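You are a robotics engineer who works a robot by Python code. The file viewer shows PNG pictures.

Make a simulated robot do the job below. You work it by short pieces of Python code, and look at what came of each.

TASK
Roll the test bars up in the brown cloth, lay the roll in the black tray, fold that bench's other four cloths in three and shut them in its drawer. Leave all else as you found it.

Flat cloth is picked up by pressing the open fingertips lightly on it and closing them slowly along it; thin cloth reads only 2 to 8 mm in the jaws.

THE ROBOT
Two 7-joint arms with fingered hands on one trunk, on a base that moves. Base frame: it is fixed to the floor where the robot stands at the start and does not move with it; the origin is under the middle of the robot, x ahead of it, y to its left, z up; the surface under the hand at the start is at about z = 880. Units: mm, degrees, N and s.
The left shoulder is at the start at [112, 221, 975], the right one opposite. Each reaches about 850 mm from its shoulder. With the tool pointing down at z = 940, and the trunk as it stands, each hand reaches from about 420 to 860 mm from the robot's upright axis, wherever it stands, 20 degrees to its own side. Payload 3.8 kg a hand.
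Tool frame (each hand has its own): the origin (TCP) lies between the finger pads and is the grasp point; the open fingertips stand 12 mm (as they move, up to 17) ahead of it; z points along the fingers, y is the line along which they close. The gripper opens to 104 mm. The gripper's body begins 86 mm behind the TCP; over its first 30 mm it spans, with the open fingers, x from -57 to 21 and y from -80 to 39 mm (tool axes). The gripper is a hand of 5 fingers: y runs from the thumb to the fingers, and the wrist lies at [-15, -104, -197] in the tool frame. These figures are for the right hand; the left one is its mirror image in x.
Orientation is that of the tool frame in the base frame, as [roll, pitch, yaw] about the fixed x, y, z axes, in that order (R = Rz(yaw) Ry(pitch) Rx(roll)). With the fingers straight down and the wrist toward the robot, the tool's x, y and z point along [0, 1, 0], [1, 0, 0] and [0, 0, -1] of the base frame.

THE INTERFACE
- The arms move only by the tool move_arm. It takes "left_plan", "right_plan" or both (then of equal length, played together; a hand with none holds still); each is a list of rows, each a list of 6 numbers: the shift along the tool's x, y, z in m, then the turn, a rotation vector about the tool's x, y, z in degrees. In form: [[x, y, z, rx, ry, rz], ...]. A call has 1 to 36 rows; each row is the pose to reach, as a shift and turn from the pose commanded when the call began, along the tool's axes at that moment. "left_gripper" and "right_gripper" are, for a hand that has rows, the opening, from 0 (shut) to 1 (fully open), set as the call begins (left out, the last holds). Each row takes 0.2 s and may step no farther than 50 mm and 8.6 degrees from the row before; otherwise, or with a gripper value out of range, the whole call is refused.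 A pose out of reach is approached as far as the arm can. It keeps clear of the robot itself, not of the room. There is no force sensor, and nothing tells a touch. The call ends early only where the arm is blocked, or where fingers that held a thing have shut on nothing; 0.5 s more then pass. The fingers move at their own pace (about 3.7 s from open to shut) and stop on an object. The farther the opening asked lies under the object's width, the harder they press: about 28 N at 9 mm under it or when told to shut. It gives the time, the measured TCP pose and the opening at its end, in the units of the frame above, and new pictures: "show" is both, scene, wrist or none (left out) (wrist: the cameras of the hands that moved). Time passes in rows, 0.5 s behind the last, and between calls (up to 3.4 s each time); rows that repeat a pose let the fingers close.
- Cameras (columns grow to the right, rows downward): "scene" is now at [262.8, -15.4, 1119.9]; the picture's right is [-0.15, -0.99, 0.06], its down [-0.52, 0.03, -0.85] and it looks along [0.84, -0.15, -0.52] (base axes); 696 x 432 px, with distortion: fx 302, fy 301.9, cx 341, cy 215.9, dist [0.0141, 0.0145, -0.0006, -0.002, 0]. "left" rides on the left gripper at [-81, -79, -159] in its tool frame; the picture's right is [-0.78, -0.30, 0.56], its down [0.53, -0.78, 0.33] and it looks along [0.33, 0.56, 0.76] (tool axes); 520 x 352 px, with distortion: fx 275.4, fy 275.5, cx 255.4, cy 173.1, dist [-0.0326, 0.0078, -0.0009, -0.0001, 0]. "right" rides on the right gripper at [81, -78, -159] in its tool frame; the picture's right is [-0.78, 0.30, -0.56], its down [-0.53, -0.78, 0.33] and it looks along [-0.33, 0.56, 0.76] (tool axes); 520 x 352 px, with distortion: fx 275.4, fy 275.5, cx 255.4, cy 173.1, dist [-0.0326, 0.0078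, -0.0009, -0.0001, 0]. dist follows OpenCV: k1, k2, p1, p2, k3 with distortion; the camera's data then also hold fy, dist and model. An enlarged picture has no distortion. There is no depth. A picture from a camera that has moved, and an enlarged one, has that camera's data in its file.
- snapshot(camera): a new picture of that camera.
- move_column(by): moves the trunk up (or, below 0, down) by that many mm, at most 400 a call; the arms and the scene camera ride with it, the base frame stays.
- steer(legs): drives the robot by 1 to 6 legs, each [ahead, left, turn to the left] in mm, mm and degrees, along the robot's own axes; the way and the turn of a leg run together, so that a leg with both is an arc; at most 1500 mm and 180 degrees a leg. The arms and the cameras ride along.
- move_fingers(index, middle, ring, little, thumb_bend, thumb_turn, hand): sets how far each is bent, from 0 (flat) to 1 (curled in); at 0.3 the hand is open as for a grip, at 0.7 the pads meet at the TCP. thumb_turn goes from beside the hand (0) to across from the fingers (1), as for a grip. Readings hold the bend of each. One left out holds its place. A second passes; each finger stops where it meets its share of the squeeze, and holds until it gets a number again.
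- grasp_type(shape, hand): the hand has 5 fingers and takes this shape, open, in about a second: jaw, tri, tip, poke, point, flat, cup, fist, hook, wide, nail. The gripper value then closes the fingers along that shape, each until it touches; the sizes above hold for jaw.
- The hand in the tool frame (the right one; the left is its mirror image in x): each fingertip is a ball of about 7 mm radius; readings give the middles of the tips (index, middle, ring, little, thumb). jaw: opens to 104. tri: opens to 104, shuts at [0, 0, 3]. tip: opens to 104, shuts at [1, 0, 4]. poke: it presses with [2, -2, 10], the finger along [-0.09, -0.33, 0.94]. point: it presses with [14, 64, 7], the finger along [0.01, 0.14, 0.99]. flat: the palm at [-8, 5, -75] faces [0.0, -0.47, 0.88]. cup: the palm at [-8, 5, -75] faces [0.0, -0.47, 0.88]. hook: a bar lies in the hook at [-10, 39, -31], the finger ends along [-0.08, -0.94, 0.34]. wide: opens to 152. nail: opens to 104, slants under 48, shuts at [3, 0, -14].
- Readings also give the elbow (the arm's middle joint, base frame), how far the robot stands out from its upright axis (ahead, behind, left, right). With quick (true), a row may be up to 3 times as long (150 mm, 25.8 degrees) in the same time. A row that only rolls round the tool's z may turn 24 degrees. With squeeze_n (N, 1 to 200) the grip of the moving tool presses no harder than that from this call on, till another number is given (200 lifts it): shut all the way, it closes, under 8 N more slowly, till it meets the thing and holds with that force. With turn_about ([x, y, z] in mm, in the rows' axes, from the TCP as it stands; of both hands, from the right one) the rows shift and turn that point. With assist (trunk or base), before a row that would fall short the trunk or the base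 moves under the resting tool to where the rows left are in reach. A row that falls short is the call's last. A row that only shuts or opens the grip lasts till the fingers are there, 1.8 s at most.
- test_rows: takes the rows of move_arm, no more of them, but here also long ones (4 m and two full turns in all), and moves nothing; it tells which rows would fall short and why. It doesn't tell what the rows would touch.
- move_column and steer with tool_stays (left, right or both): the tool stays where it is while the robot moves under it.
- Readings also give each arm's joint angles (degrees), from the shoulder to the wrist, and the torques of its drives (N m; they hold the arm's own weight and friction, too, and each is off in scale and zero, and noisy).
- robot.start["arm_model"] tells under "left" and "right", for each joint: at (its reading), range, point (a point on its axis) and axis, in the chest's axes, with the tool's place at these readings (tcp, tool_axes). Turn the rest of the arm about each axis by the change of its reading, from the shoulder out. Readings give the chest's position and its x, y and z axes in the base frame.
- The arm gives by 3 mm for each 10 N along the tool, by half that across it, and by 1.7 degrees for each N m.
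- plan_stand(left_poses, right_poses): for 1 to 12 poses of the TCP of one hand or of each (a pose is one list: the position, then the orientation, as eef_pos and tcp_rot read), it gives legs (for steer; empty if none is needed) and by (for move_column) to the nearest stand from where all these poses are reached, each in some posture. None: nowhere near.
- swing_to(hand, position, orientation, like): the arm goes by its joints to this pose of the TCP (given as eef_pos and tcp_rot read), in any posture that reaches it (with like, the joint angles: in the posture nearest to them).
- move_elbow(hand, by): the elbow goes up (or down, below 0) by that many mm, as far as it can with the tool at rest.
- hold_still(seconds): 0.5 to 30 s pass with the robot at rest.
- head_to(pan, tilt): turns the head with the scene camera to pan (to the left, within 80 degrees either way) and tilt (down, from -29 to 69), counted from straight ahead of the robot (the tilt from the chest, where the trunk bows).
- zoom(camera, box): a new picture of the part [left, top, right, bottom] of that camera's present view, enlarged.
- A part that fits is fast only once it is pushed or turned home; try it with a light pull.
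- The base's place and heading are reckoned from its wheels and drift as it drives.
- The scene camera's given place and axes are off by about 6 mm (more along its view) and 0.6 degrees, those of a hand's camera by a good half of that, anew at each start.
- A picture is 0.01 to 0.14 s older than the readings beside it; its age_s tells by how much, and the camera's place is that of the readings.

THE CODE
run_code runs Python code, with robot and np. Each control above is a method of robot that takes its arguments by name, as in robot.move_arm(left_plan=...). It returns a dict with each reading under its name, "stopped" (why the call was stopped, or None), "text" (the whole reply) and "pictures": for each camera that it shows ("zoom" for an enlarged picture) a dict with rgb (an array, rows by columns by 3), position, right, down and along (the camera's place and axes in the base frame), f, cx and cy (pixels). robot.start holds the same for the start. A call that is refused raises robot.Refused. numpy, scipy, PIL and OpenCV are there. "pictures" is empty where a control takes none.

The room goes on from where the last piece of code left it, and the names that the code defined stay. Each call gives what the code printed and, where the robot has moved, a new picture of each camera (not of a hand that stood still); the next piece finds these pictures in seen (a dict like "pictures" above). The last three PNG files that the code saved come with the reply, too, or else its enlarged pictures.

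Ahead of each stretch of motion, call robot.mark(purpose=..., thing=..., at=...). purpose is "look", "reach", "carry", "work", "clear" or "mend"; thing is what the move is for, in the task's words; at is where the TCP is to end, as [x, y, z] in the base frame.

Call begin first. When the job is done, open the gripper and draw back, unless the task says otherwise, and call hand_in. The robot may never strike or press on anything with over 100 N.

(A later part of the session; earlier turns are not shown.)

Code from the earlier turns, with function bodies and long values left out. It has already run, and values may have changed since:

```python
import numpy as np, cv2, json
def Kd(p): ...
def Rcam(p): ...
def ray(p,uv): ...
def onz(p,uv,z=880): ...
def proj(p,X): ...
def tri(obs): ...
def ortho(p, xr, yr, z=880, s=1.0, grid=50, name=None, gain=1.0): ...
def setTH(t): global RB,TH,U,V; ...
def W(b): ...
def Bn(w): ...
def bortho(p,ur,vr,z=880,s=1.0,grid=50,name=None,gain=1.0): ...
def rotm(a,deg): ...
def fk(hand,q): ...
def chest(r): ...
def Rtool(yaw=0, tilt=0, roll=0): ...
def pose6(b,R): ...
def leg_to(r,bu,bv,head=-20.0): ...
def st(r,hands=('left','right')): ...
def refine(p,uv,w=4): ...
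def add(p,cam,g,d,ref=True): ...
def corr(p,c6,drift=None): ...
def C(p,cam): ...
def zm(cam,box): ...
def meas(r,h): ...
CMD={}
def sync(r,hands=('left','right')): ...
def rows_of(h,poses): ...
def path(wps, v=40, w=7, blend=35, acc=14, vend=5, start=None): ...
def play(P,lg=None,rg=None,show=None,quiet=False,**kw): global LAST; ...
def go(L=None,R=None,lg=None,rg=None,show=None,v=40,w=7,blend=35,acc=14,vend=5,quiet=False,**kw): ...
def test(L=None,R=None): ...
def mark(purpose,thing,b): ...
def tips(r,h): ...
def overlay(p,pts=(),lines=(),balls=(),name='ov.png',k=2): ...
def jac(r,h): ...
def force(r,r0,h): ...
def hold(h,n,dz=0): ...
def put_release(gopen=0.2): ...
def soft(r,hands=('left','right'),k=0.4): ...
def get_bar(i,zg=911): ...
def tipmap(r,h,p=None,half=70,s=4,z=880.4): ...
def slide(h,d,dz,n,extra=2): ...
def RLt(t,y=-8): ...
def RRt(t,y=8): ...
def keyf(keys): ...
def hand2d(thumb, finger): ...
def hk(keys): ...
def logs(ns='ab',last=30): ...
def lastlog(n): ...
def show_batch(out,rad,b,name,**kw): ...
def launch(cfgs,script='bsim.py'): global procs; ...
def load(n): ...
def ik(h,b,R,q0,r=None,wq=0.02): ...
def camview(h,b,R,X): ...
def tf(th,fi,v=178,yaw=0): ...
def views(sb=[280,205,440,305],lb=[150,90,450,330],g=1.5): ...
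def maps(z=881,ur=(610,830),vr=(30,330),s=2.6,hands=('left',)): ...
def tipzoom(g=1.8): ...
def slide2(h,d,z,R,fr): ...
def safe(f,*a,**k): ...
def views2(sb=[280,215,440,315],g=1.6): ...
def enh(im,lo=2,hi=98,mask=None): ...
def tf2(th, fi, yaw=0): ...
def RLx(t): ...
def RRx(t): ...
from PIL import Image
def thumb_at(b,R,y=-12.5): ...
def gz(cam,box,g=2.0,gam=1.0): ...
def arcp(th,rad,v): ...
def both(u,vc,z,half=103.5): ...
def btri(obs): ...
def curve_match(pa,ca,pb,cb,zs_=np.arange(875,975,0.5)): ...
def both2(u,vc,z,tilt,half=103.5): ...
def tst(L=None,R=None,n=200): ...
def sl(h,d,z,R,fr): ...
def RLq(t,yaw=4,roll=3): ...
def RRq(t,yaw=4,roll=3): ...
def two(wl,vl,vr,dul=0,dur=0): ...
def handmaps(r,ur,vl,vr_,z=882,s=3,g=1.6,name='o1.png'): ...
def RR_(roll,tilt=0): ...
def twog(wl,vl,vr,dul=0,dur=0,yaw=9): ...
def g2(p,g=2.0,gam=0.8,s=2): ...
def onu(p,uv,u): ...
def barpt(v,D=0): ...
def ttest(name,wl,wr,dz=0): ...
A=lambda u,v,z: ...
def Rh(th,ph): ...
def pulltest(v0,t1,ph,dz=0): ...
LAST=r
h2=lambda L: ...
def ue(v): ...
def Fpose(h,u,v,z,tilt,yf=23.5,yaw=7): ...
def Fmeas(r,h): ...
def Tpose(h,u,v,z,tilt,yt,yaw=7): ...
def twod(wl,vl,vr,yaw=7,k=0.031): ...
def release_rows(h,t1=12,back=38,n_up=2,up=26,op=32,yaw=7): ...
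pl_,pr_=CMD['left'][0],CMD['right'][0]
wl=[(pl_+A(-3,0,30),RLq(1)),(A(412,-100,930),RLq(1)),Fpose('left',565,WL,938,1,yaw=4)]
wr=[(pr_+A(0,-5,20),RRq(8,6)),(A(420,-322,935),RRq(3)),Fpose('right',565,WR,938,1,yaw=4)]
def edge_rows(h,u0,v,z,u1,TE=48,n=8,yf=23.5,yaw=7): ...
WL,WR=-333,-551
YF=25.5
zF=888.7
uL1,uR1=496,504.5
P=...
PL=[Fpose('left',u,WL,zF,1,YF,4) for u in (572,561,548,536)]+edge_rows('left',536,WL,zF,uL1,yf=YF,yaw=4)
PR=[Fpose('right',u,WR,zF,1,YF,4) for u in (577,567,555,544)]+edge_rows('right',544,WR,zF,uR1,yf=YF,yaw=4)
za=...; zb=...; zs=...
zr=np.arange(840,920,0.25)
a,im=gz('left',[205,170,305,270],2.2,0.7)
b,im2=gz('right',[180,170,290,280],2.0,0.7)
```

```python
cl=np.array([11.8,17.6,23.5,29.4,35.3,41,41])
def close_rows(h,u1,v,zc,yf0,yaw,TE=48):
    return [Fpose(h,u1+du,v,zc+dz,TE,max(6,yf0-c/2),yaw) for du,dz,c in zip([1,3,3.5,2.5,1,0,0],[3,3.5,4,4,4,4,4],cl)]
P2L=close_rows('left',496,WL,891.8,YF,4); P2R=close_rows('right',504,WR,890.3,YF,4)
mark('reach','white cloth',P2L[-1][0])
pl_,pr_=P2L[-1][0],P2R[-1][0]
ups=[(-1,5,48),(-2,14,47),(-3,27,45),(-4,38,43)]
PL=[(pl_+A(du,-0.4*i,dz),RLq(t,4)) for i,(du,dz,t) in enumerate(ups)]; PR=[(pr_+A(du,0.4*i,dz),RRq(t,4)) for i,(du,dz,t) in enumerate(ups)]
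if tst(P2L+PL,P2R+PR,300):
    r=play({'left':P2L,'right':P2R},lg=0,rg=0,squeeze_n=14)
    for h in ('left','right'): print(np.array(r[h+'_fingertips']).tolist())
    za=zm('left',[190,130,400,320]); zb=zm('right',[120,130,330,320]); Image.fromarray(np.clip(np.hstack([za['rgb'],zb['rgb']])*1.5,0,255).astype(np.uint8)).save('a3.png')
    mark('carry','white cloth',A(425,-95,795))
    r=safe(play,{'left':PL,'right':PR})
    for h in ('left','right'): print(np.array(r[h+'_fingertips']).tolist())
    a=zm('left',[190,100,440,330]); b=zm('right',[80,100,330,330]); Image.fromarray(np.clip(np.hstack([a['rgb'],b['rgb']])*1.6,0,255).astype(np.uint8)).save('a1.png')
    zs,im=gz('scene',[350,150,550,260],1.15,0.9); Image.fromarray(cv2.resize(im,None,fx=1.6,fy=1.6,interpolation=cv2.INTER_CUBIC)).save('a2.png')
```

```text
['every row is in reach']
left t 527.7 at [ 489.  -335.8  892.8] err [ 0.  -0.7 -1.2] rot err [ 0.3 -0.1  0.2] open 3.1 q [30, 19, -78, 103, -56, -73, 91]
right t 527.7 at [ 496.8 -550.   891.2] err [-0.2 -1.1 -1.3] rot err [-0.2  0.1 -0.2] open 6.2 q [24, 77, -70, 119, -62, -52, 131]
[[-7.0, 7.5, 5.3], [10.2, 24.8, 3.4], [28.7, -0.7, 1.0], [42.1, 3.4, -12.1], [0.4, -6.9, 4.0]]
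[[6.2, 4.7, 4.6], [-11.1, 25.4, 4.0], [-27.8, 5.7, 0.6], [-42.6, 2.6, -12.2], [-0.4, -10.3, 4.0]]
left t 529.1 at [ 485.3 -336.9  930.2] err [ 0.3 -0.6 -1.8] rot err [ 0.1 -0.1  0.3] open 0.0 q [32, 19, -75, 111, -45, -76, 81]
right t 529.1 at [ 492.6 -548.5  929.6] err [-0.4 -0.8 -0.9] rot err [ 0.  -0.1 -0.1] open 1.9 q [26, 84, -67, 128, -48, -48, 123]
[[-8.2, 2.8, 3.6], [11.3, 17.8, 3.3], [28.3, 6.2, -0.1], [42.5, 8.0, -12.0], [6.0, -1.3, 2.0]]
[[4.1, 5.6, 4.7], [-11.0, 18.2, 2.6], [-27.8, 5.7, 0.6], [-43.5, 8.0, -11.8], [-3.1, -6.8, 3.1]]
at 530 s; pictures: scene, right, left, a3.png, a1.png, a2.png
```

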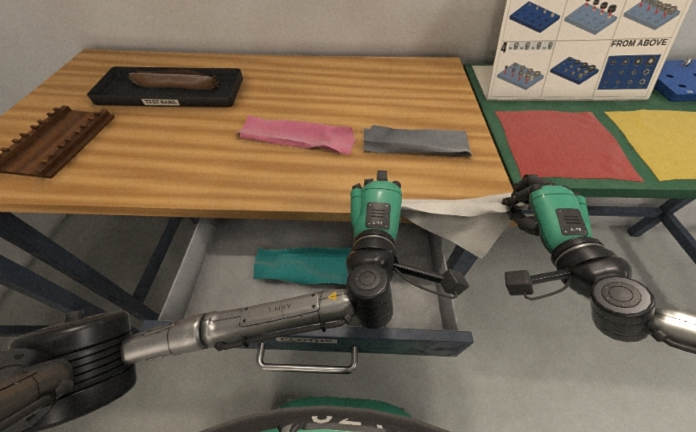

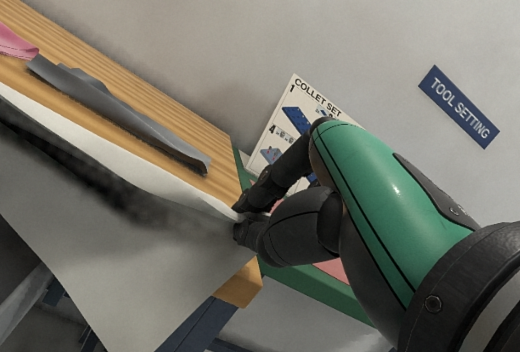

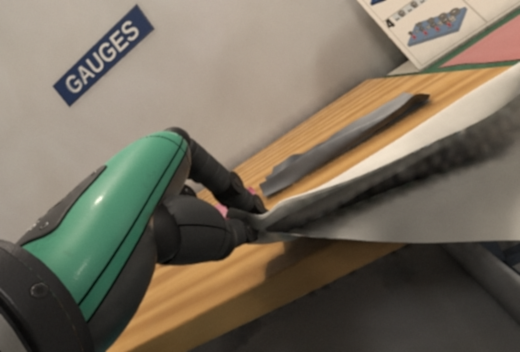

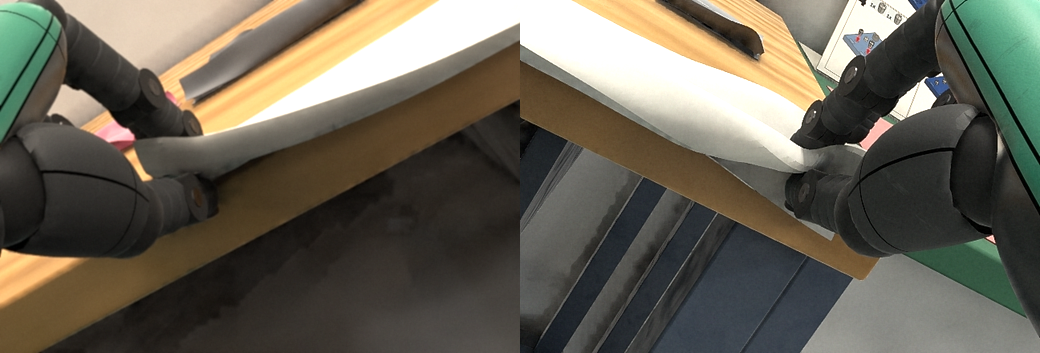

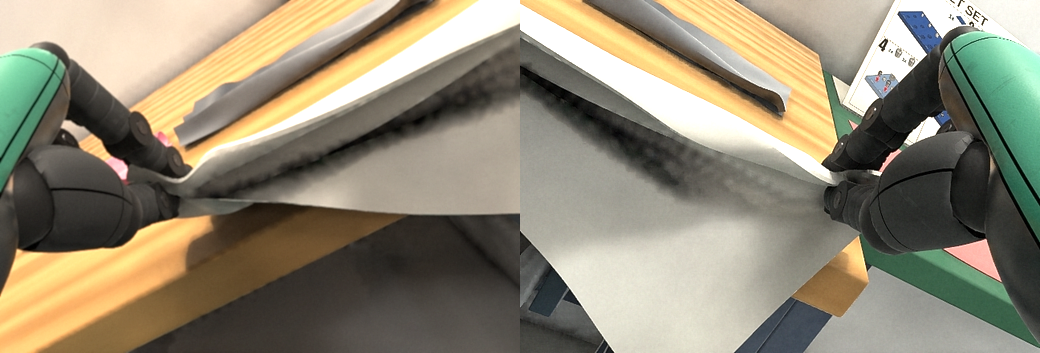

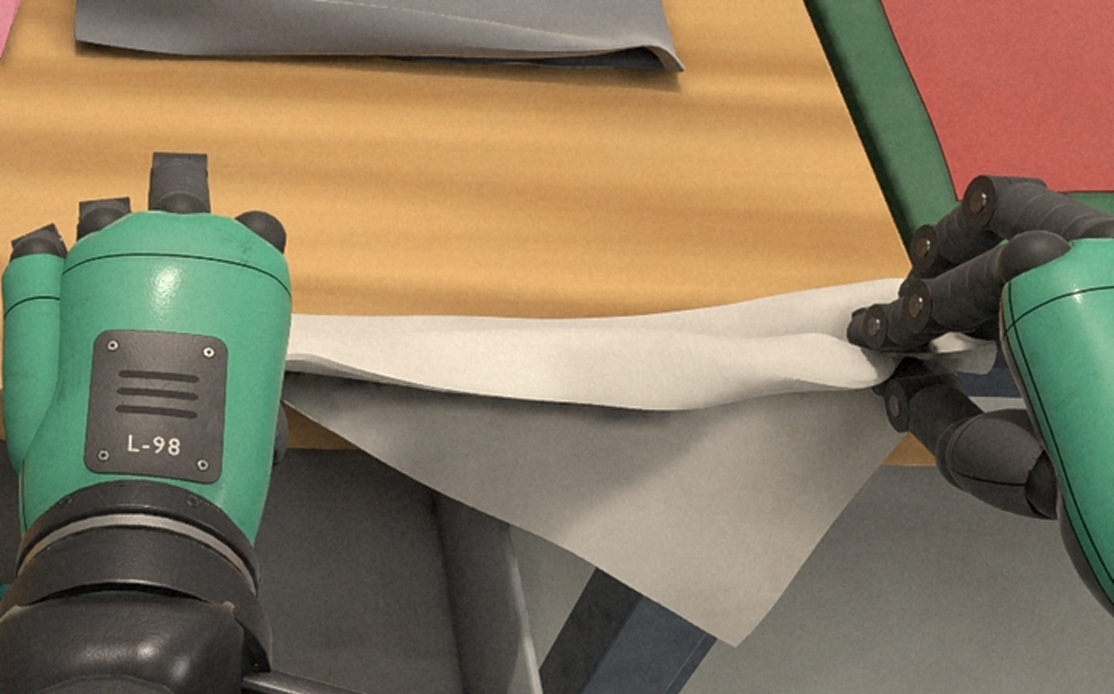

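```python
a,im=gz('left',[215,175,315,275],2.4,0.7); b,im2=gz('right',[195,175,295,275],2.2,0.7)
Image.fromarray(cv2.resize(im,None,fx=2,fy=2,interpolation=cv2.INTER_CUBIC)).save('a1.png'); Image.fromarray(cv2.resize(im2,None,fx=2,fy=2,interpolation=cv2.INTER_CUBIC)).save('a2.png')
print(LAST['left_bend'],LAST['right_bend'])
c,im3=gz('left',[330,60,520,352],2.0,0.8); Image.fromarray(cv2.resize(im3,None,fx=2,fy=2,interpolation=cv2.INTER_CUBIC)).save('a3.png')
for u in (470,480,490,500): print(onu(zs,np.array((735,646))/1.6,u))
```

```text
[0.69, 0.62, 0.7, 0.7, 0.7, 1.0] [0.66, 0.62, 0.7, 0.7, 0.7, 1.0]
[ 470.  -547.1  777. ]
[ 480.  -555.2  760.2]
[ 490.  -563.2  743.5]
[ 500.  -571.3  726.7]
at 530 s; pictures: a1.png, a2.png, a3.png
```

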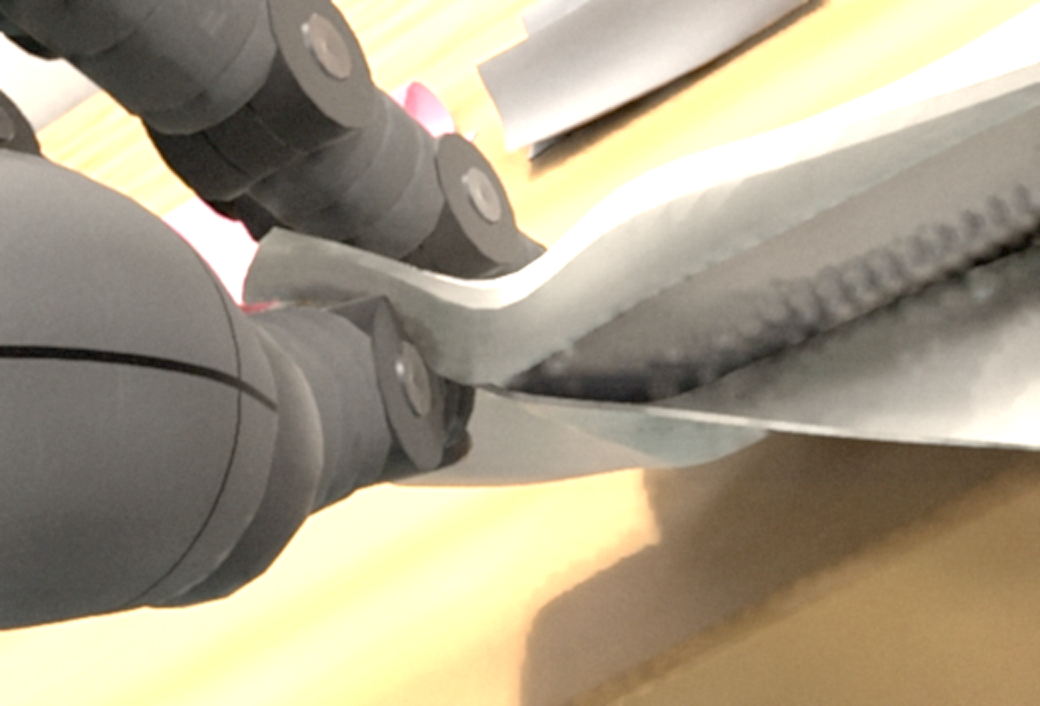

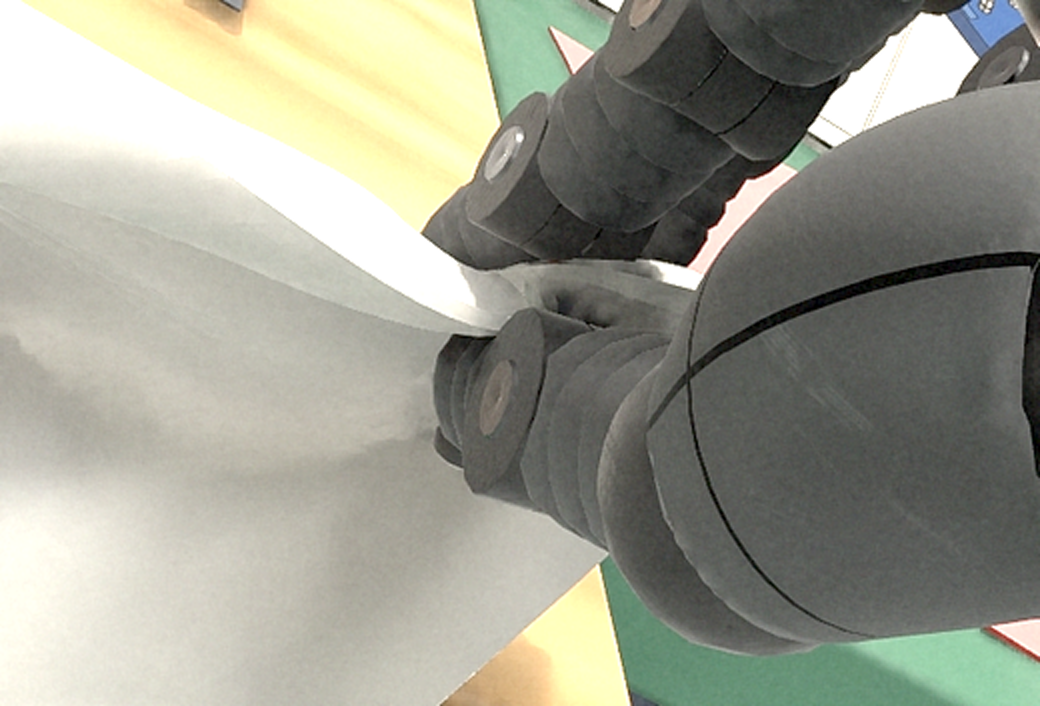

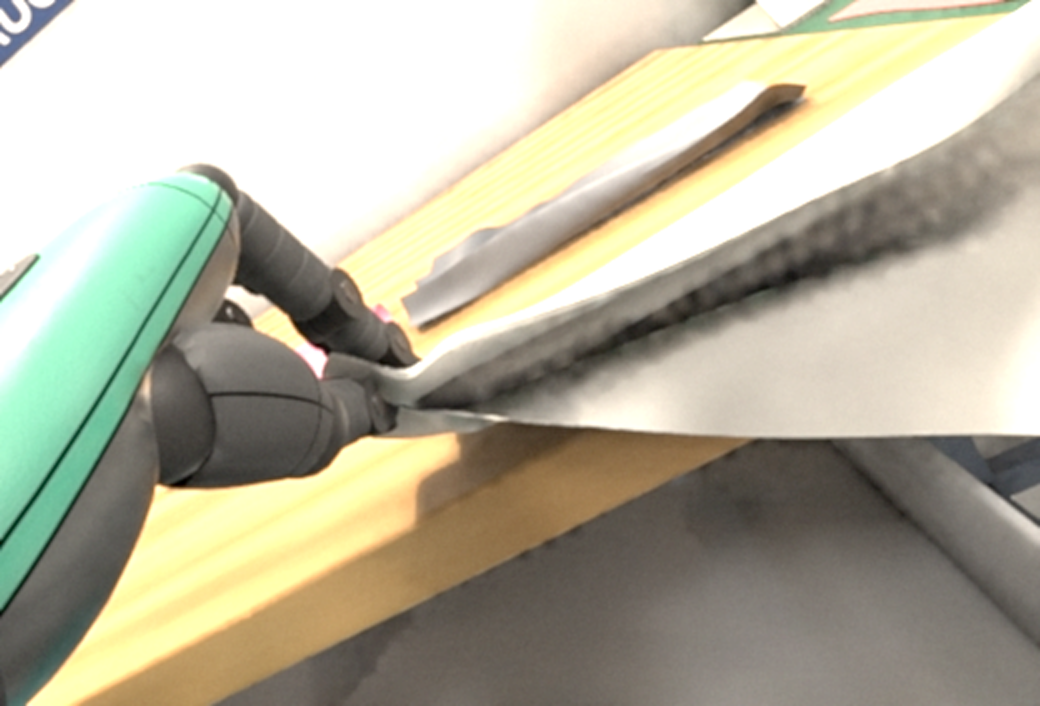

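```python
mark('mend','white cloth',A(545,-548,944))
vl,vr=CMD['left'][0][1],CMD['right'][0][1]
P=path({'left':[(A(490,vl,948),RLq(40,4)),(A(541,vl,944),RLq(36,4))],'right':[(A(498,vr,950),RRq(40,4)),(A(549,vr,944),RRq(36,4))]},v=11,w=4,acc=6,vend=4,blend=10)
if tst(P['left'],P['right']):
    r=safe(play,P)
    for h in ('left','right'): print(np.array(r[h+'_fingertips'])[[0,1,4]].tolist())
    za=zm('left',[190,60,520,352]); zb=zm('right',[0,60,330,352]); Image.fromarray(np.clip(np.hstack([za['rgb'],zb['rgb']])*1.5,0,255).astype(np.uint8)).save('a1.png')
    zs,im=gz('scene',[350,140,550,250],1.15,0.9); Image.fromarray(cv2.resize(im,None,fx=1.6,fy=1.6,interpolation=cv2.INTER_CUBIC)).save('a2.png')
```

```text
['every row is in reach']
left t 531.6 at [ 540.7 -337.2  942.6] err [-0.3 -0.9 -1.4] rot err [ 0.1 -0.1  0.2] open 0.0 q [37, 16, -67, 106, -30, -72, 73]
right t 531.6 at [ 549.  -548.2  943.5] err [ 0.  -0.5 -0.5] rot err [ 0.4 -0.1 -0.1] open 1.9 q [35, 78, -62, 121, -22, -38, 103]
[[-6.0, 3.6, 5.5], [11.3, 16.8, 3.6], [7.8, 0.5, 2.5]]
[[4.1, 5.6, 4.7], [-11.0, 18.2, 2.6], [-3.1, -6.8, 3.1]]
at 532 s; pictures: scene, right, left, a1.png, a2.png
```

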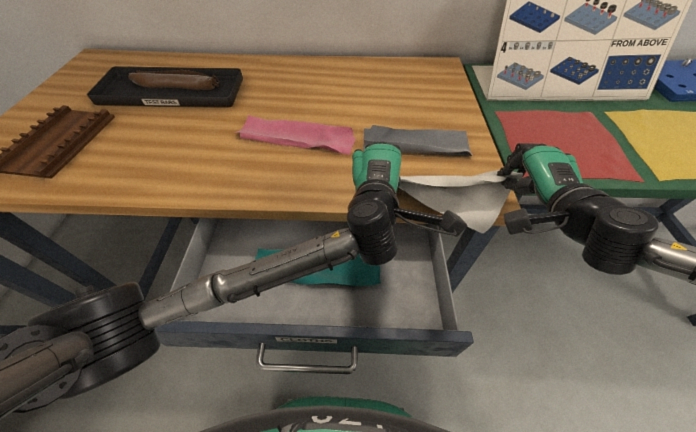

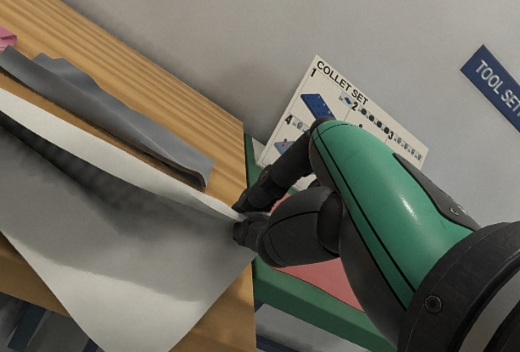

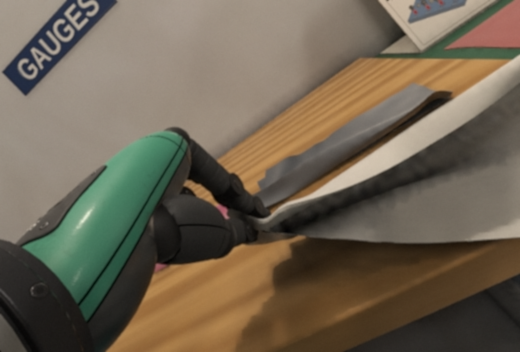

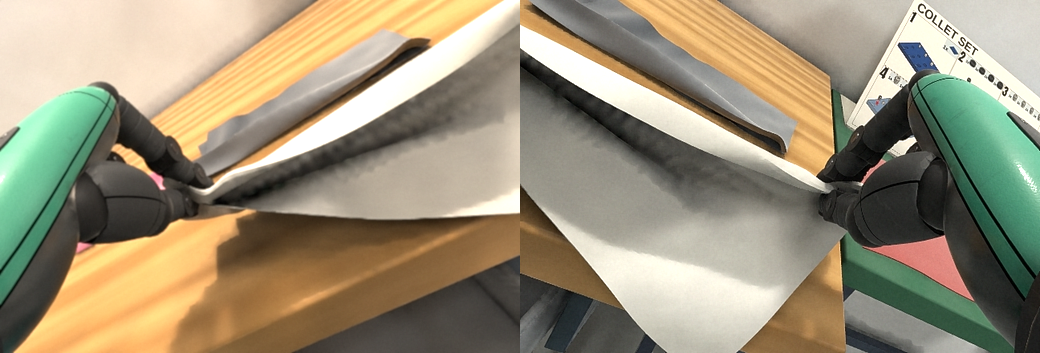

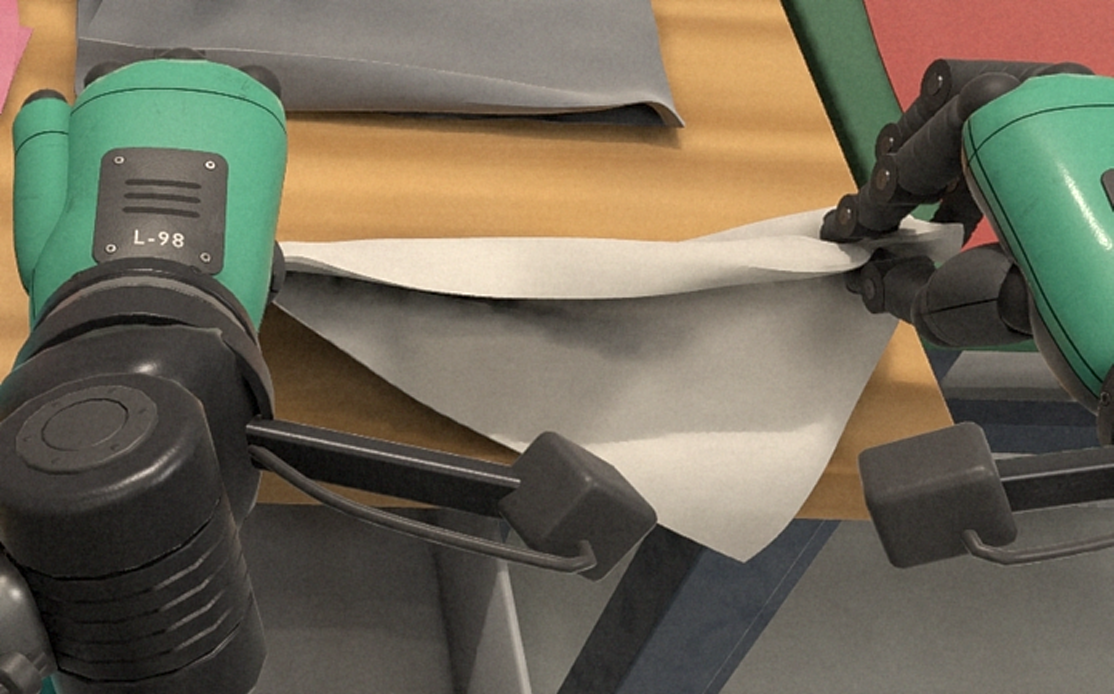

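```python
wl=[(A(547,-290,942),RLq(36,4)),(A(522,-205,926),RLq(42,4)),(A(486,-150,896),RLq(48,5))]
wr=[(A(556,-499,944),RRq(36,4)),(A(555,-408,943),RRq(36,4)),(A(553,-348,942),RRq(36,5))]
mark('mend','white cloth',wl[-1][0])
P=path({'left':wl,'right':wr},v=20,w=4,acc=7,vend=4,blend=30)
if tst(P['left'],P['right']):
    r=safe(play,P)
    for h in ('left','right'): print(np.array(r[h+'_fingertips'])[[0,1,4]].tolist())
    za=zm('left',[190,60,520,352]); zb=zm('right',[0,60,330,352]); Image.fromarray(np.clip(np.hstack([za['rgb'],zb['rgb']])*1.5,0,255).astype(np.uint8)).save('a1.png')
    zs,im=gz('scene',[250,140,450,250],1.15,0.9); Image.fromarray(cv2.resize(im,None,fx=1.6,fy=1.6,interpolation=cv2.INTER_CUBIC)).save('a2.png')
```

```text
['every row is in reach']
left t 534.7 at [ 485.7 -151.2  895.5] err [-0.3 -1.2 -0.5] rot err [ 0.1 -0.1  0.2] open 0.0 q [18, 53, -64, 122, -56, -58, 103]
right t 534.7 at [ 552.8 -347.5  940.9] err [-0.2  0.5 -1.1] rot err [-0.1  0.1 -0.1] open 1.9 q [43, 44, -70, 119, -20, -64, 84]
[[-6.5, 4.2, 3.8], [11.3, 16.8, 3.6], [7.8, 0.5, 2.5]]
[[4.8, 6.4, 5.5], [-11.0, 18.2, 2.6], [-3.1, -6.8, 3.1]]
at 535 s; pictures: scene, right, left, a1.png, a2.png
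```

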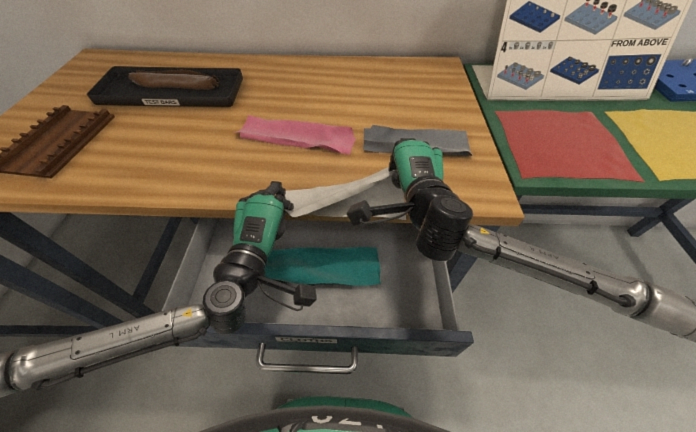

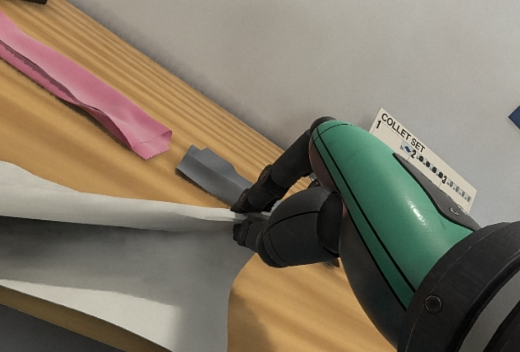

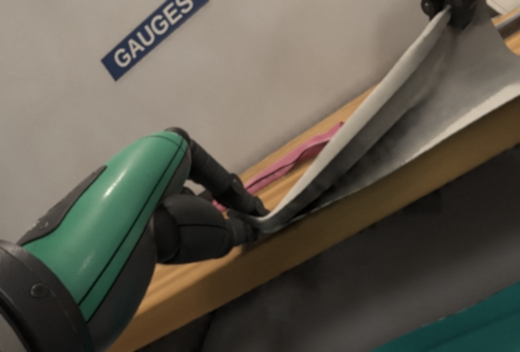

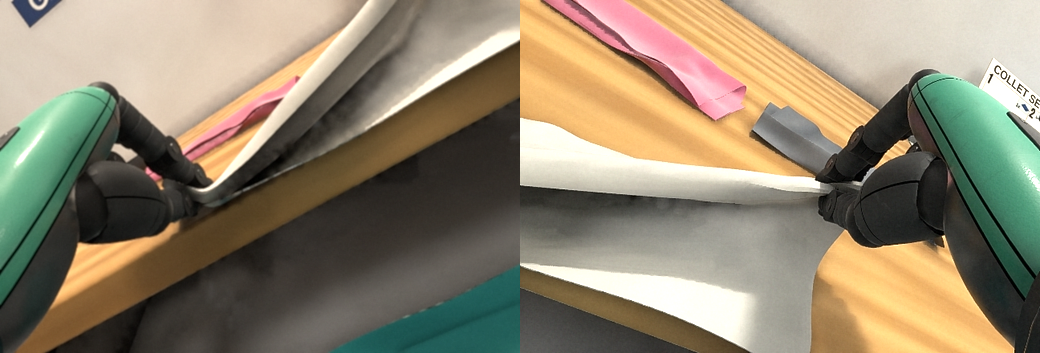

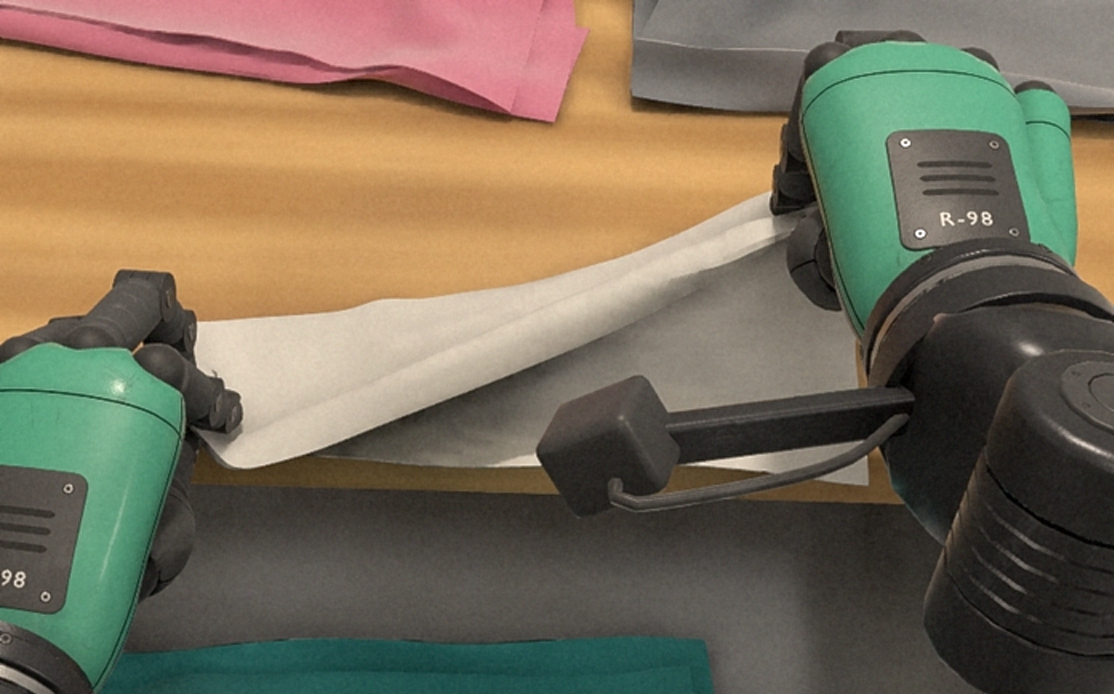

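```python
vR=-360
wr=[(A(548,-350,932),RRq(37,5)),(A(530,-356,916),RRq(39,5)),(A(509,vR,900),RRq(40,5))]
P=path({'right':wr},v=12,w=4,acc=6,vend=4,blend=15)
T0=wr[-1][0]+wr[-1][1]@A(0,-7.5,3.2); print(T0)
rel=[Tpose('right',T0[0]-du,T0[1],T0[2]+dz,t,yt,5) for du,dz,t,yt in [(5,0,41,11.5),(12,0,42,14.5),(20,0,44,17.5),(28,0,45,20.5),(35,-1,46,23.5),(40,-4,47,26.5),(42,-12,48,29.5),(42,-22,48,31.5),(41,-30,48,31.5)]]
if tst(None,P['right']+rel):
    r=safe(play,P)
    za=zm('left',[190,60,520,352]); zs,im=gz('scene',[250,140,450,250],1.15,0.9); Image.fromarray(im).save('a3.png')
    r=play({'right':rel},rg=0.465); print(Fmeas(r,'right'))
    za=zm('left',[190,60,520,352]); zb=zm('right',[0,60,330,352]); Image.fromarray(np.clip(np.hstack([za['rgb'],zb['rgb']])*1.5,0,255).astype(np.uint8)).save('a1.png')
    zs,im=gz('scene',[250,140,450,250],1.15,0.9); Image.fromarray(cv2.resize(im,None,fx=1.6,fy=1.6,interpolation=cv2.INTER_CUBIC)).save('a2.png')
```

```text
[ 505.29245107 -359.94231455  892.73771707]
    ['every row is in reach']
right t 536.5 at [ 509.4 -360.7  899.4] err [ 0.4 -0.7 -0.6] rot err [0.2 0.1 0.1] open 1.9 q [33, 48, -72, 120, -37, -63, 93]
right t 538.7 at [ 482.9 -360.1  887. ] err [-0.2 -0.4 -1.3] rot err [-0.1 -0.1 -0. ] open 47.7 q [28, 47, -77, 118, -55, -66, 103]
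(array([ 506.91148859, -361.42600834,  907.72268328]), array([ 462.69384789, -359.76244882,  860.2063143 ]))
at 539 s; pictures: scene, right, a3.png, a1.png, a2.png
```

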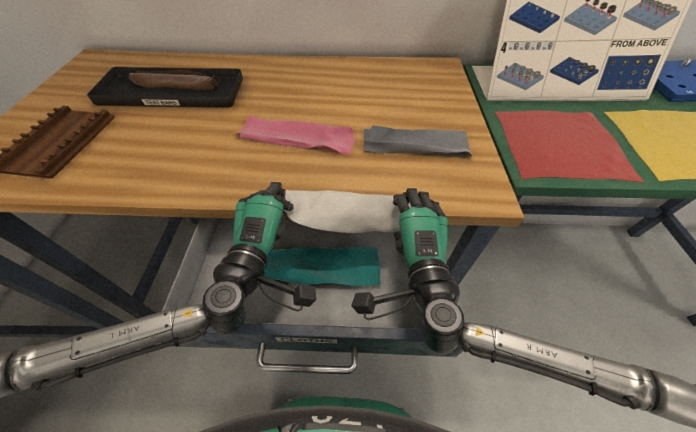

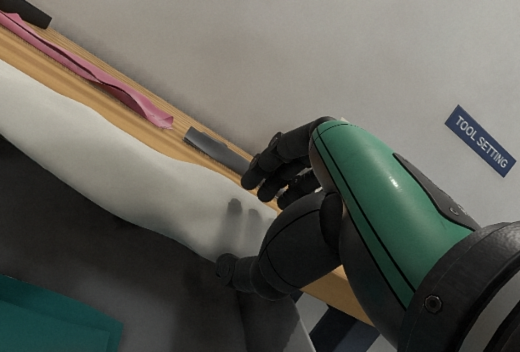

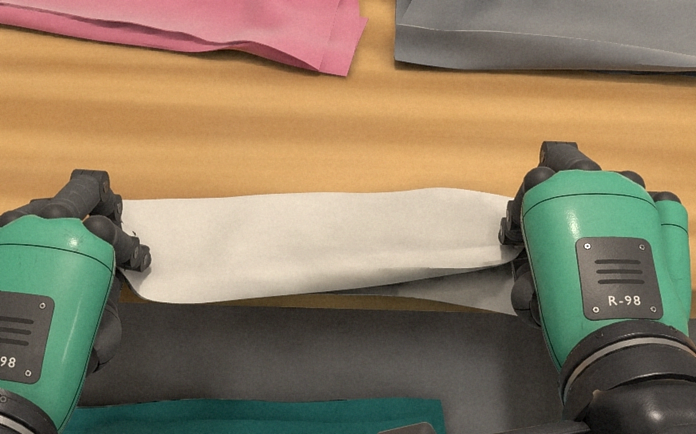

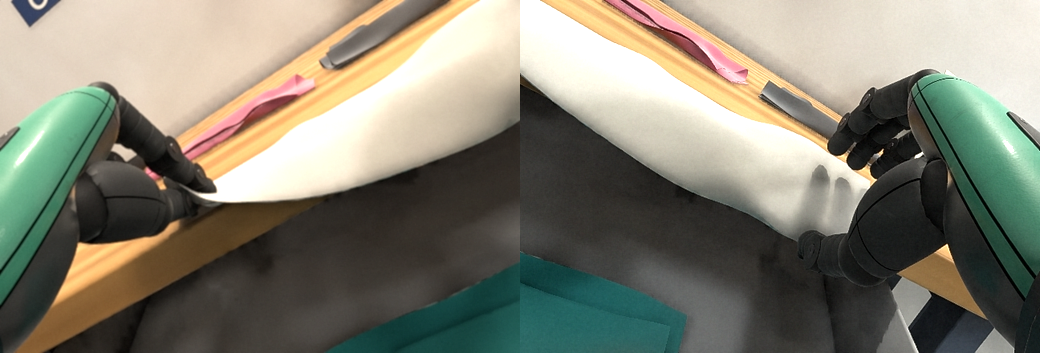

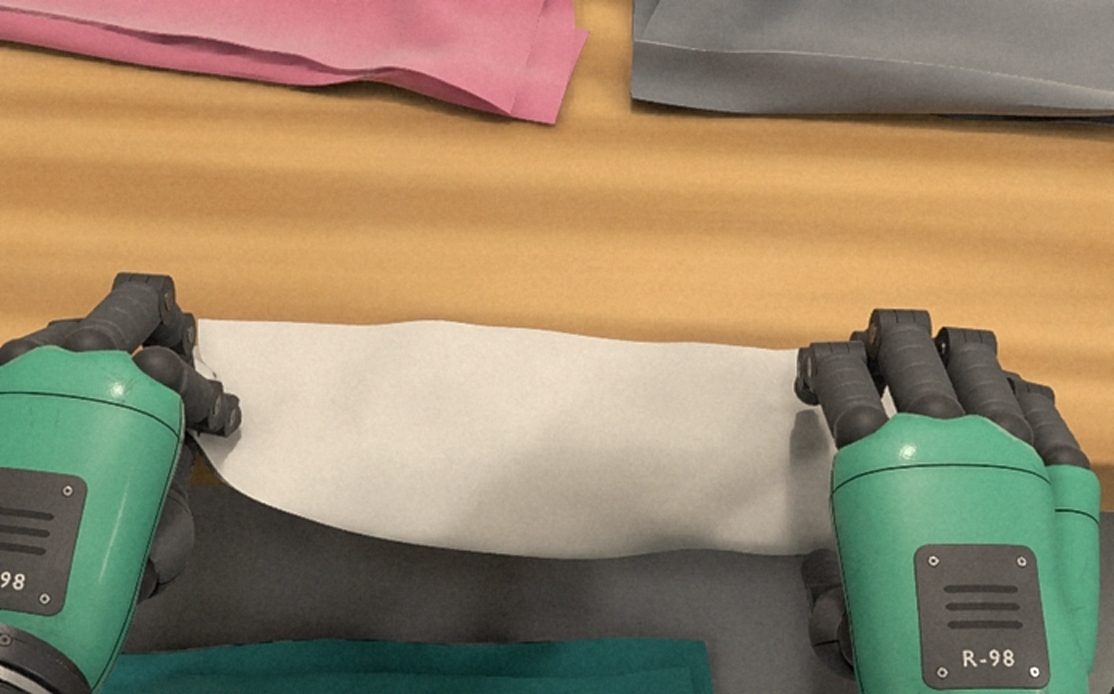

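```python
zr=np.arange(820,920,0.25)
print('near',curve_match(zs,np.array([(500,553),(590,559),(690,549),(750,553),(800,555)])/1.6,zb,[(5,88),(60,122),(120,165),(170,195),(225,213),(278,240),(300,250)],zr))
print('far',curve_match(zs,np.array([(600,338),(700,343),(790,350)])/1.6,zb,[(50,0),(130,62),(190,108),(250,127),(300,150)],zr))
b,im2=gz('right',[150,190,290,310],2.8,0.7); Image.fromarray(cv2.resize(im2,None,fx=2,fy=2,interpolation=cv2.INTER_CUBIC)).save('a2.png')
b,im2=gz('left',[230,150,400,270],2.8,0.7); Image.fromarray(cv2.resize(im2,None,fx=2,fy=2,interpolation=cv2.INTER_CUBIC)).save('a1.png')
```

```text
near [[ 4.592e+02 -2.482e+02  8.632e+02  4.000e-01]
 [ 4.632e+02 -2.793e+02  8.568e+02  3.000e-01]
 [ 4.706e+02 -3.140e+02  8.555e+02  3.000e-01]
 [ 4.691e+02 -3.347e+02  8.572e+02  3.000e-01]
 [ 4.696e+02 -3.521e+02  8.570e+02  2.000e-01]]
far [[ 5.465e+02 -2.788e+02  8.785e+02  2.000e-01]
 [ 5.371e+02 -3.146e+02  8.890e+02  1.000e-01]
 [ 5.317e+02 -3.459e+02  8.938e+02  1.000e-01]]
at 539 s; pictures: a2.png, a1.png
```

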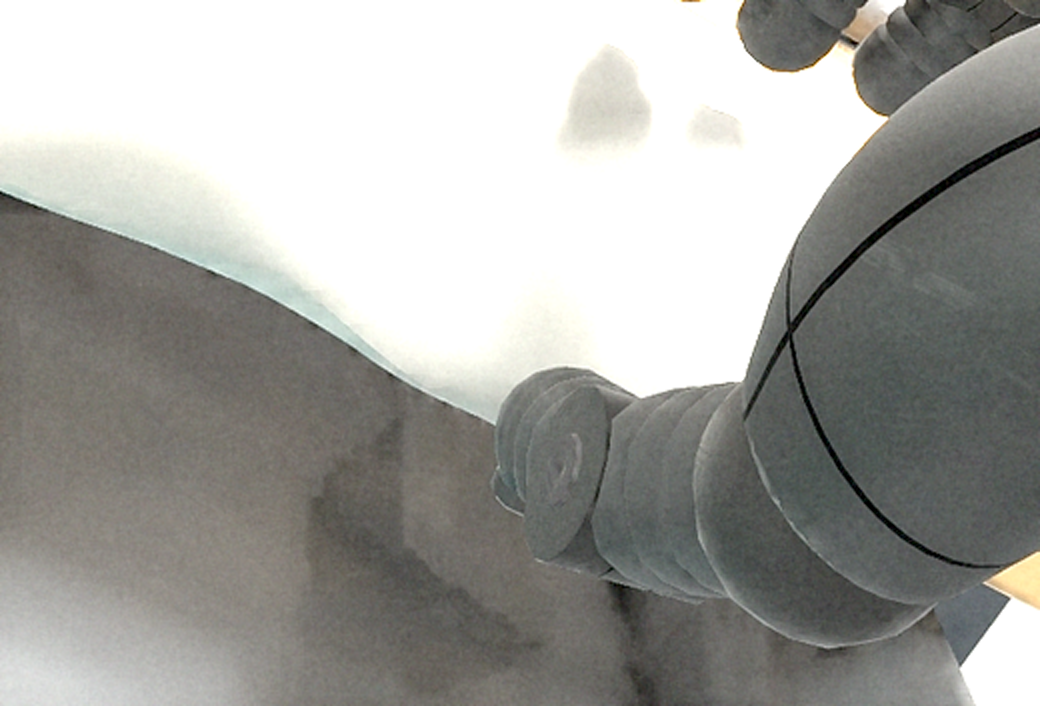

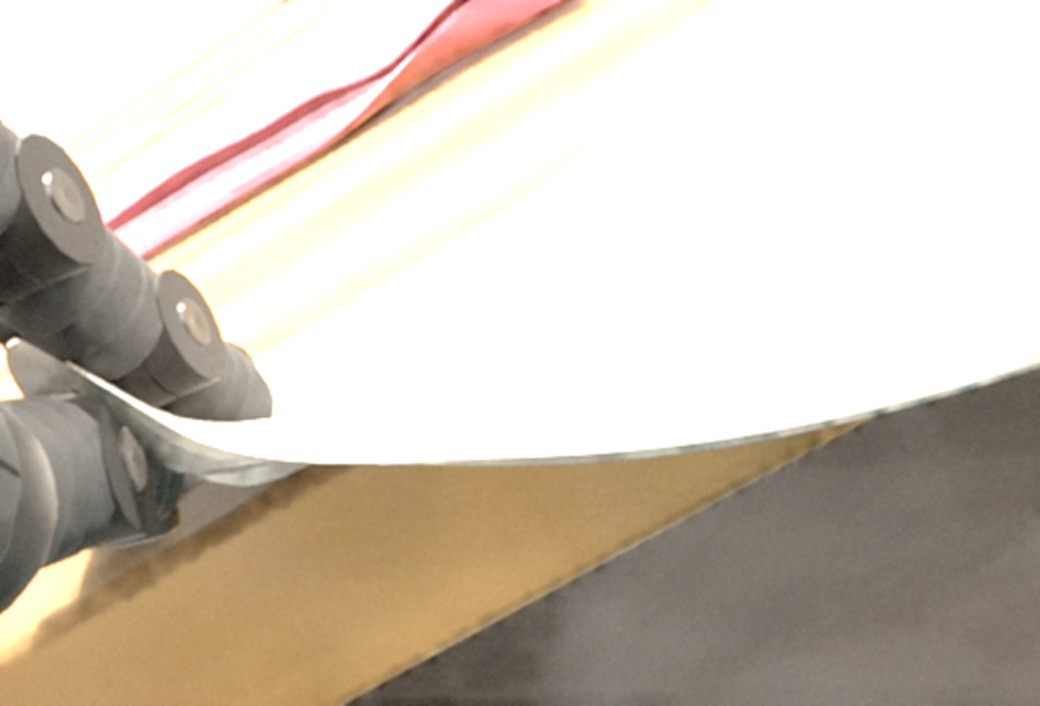

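```python
vR=-360; uT=ue(vR)-8
under=[Tpose('right',u,vR,z,t,yt,5) for u,z,t,yt in [(459,855,47,35.5),(457,846,46,38.5),(460,838,45,40.5),(471,837,45,40.5),(482,837,45,40.5),(uT,842,45,40.5),(uT,849,45,40.5)]]
cl2=[11.8+5.9*i for i in range(10)]+[69,69]
def thumb_close(h,uT,v,yt0,cl,tilt=45,yaw=5,zF=906,zend=889):
    out=[]; s=np.sin(np.radians(tilt))
    for c in cl:
        yt=max(7.5,yt0-c/2); z=min(zend,zF-s*2*yt); out.append(Tpose(h,uT+(1.5 if z>884 else 0),v,z,tilt,yt,yaw))
    return out
CL=thumb_close('right',uT,vR,40.5,cl2)
mark('mend','white cloth',CL[-1][0])
if tst(None,under+CL):
    r0=LAST
    r=play({'right':under},rg=0.635); print(Fmeas(r,'right'),force(r,r0,'right'))
    b,im2=gz('right',[150,170,330,330],2.2,0.7); Image.fromarray(cv2.resize(im2,None,fx=2,fy=2,interpolation=cv2.INTER_CUBIC)).save('a3.png')
    r=play({'right':CL},rg=0,squeeze_n=14); print(Fmeas(r,'right'),np.array(r['right_fingertips']).tolist())
    b,im2=gz('right',[150,170,300,300],2.4,0.7); Image.fromarray(cv2.resize(im2,None,fx=2,fy=2,interpolation=cv2.INTER_CUBIC)).save('a1.png')
    za=zm('left',[190,60,520,352]); Image.fromarray(cv2.resize(np.clip(za['rgb']*1.7,0,255).astype(np.uint8),None,fx=2,fy=2,interpolation=cv2.INTER_CUBIC)).save('a2.png')
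```

```text
['every row is in reach']
right t 540.5 at [ 513.6 -360.   878.5] err [-0.2 -0.7 -1.4] rot err [ 0.  -0.  -0.2] open 64.2 q [32, 45, -75, 114, -48, -62, 101]
(array([ 544.49887615, -360.6305269 ,  903.57698805]), array([ 486.51388811, -360.92155772,  848.05499725])) [-2.9 -1.2  0.9]
right t 543.4 at [ 492.4 -361.3  895.7] err [ 0.4 -1.2 -0.9] rot err [ 0.  -0.1 -0.1] open 0.0 q [30, 48, -75, 120, -48, -65, 99]
(array([ 499.19509075, -363.16308697,  894.66276743]), array([ 486.71881344, -360.60811143,  883.07658582])) [[6.1, 4.9, 4.8], [-11.1, 3.2, 5.9], [-28.1, 0.6, 1.5], [-43.1, 2.2, -12.1], [0.5, -12.9, 5.0]]
at 544 s; pictures: scene, right, a3.png, a1.png, a2.png
```

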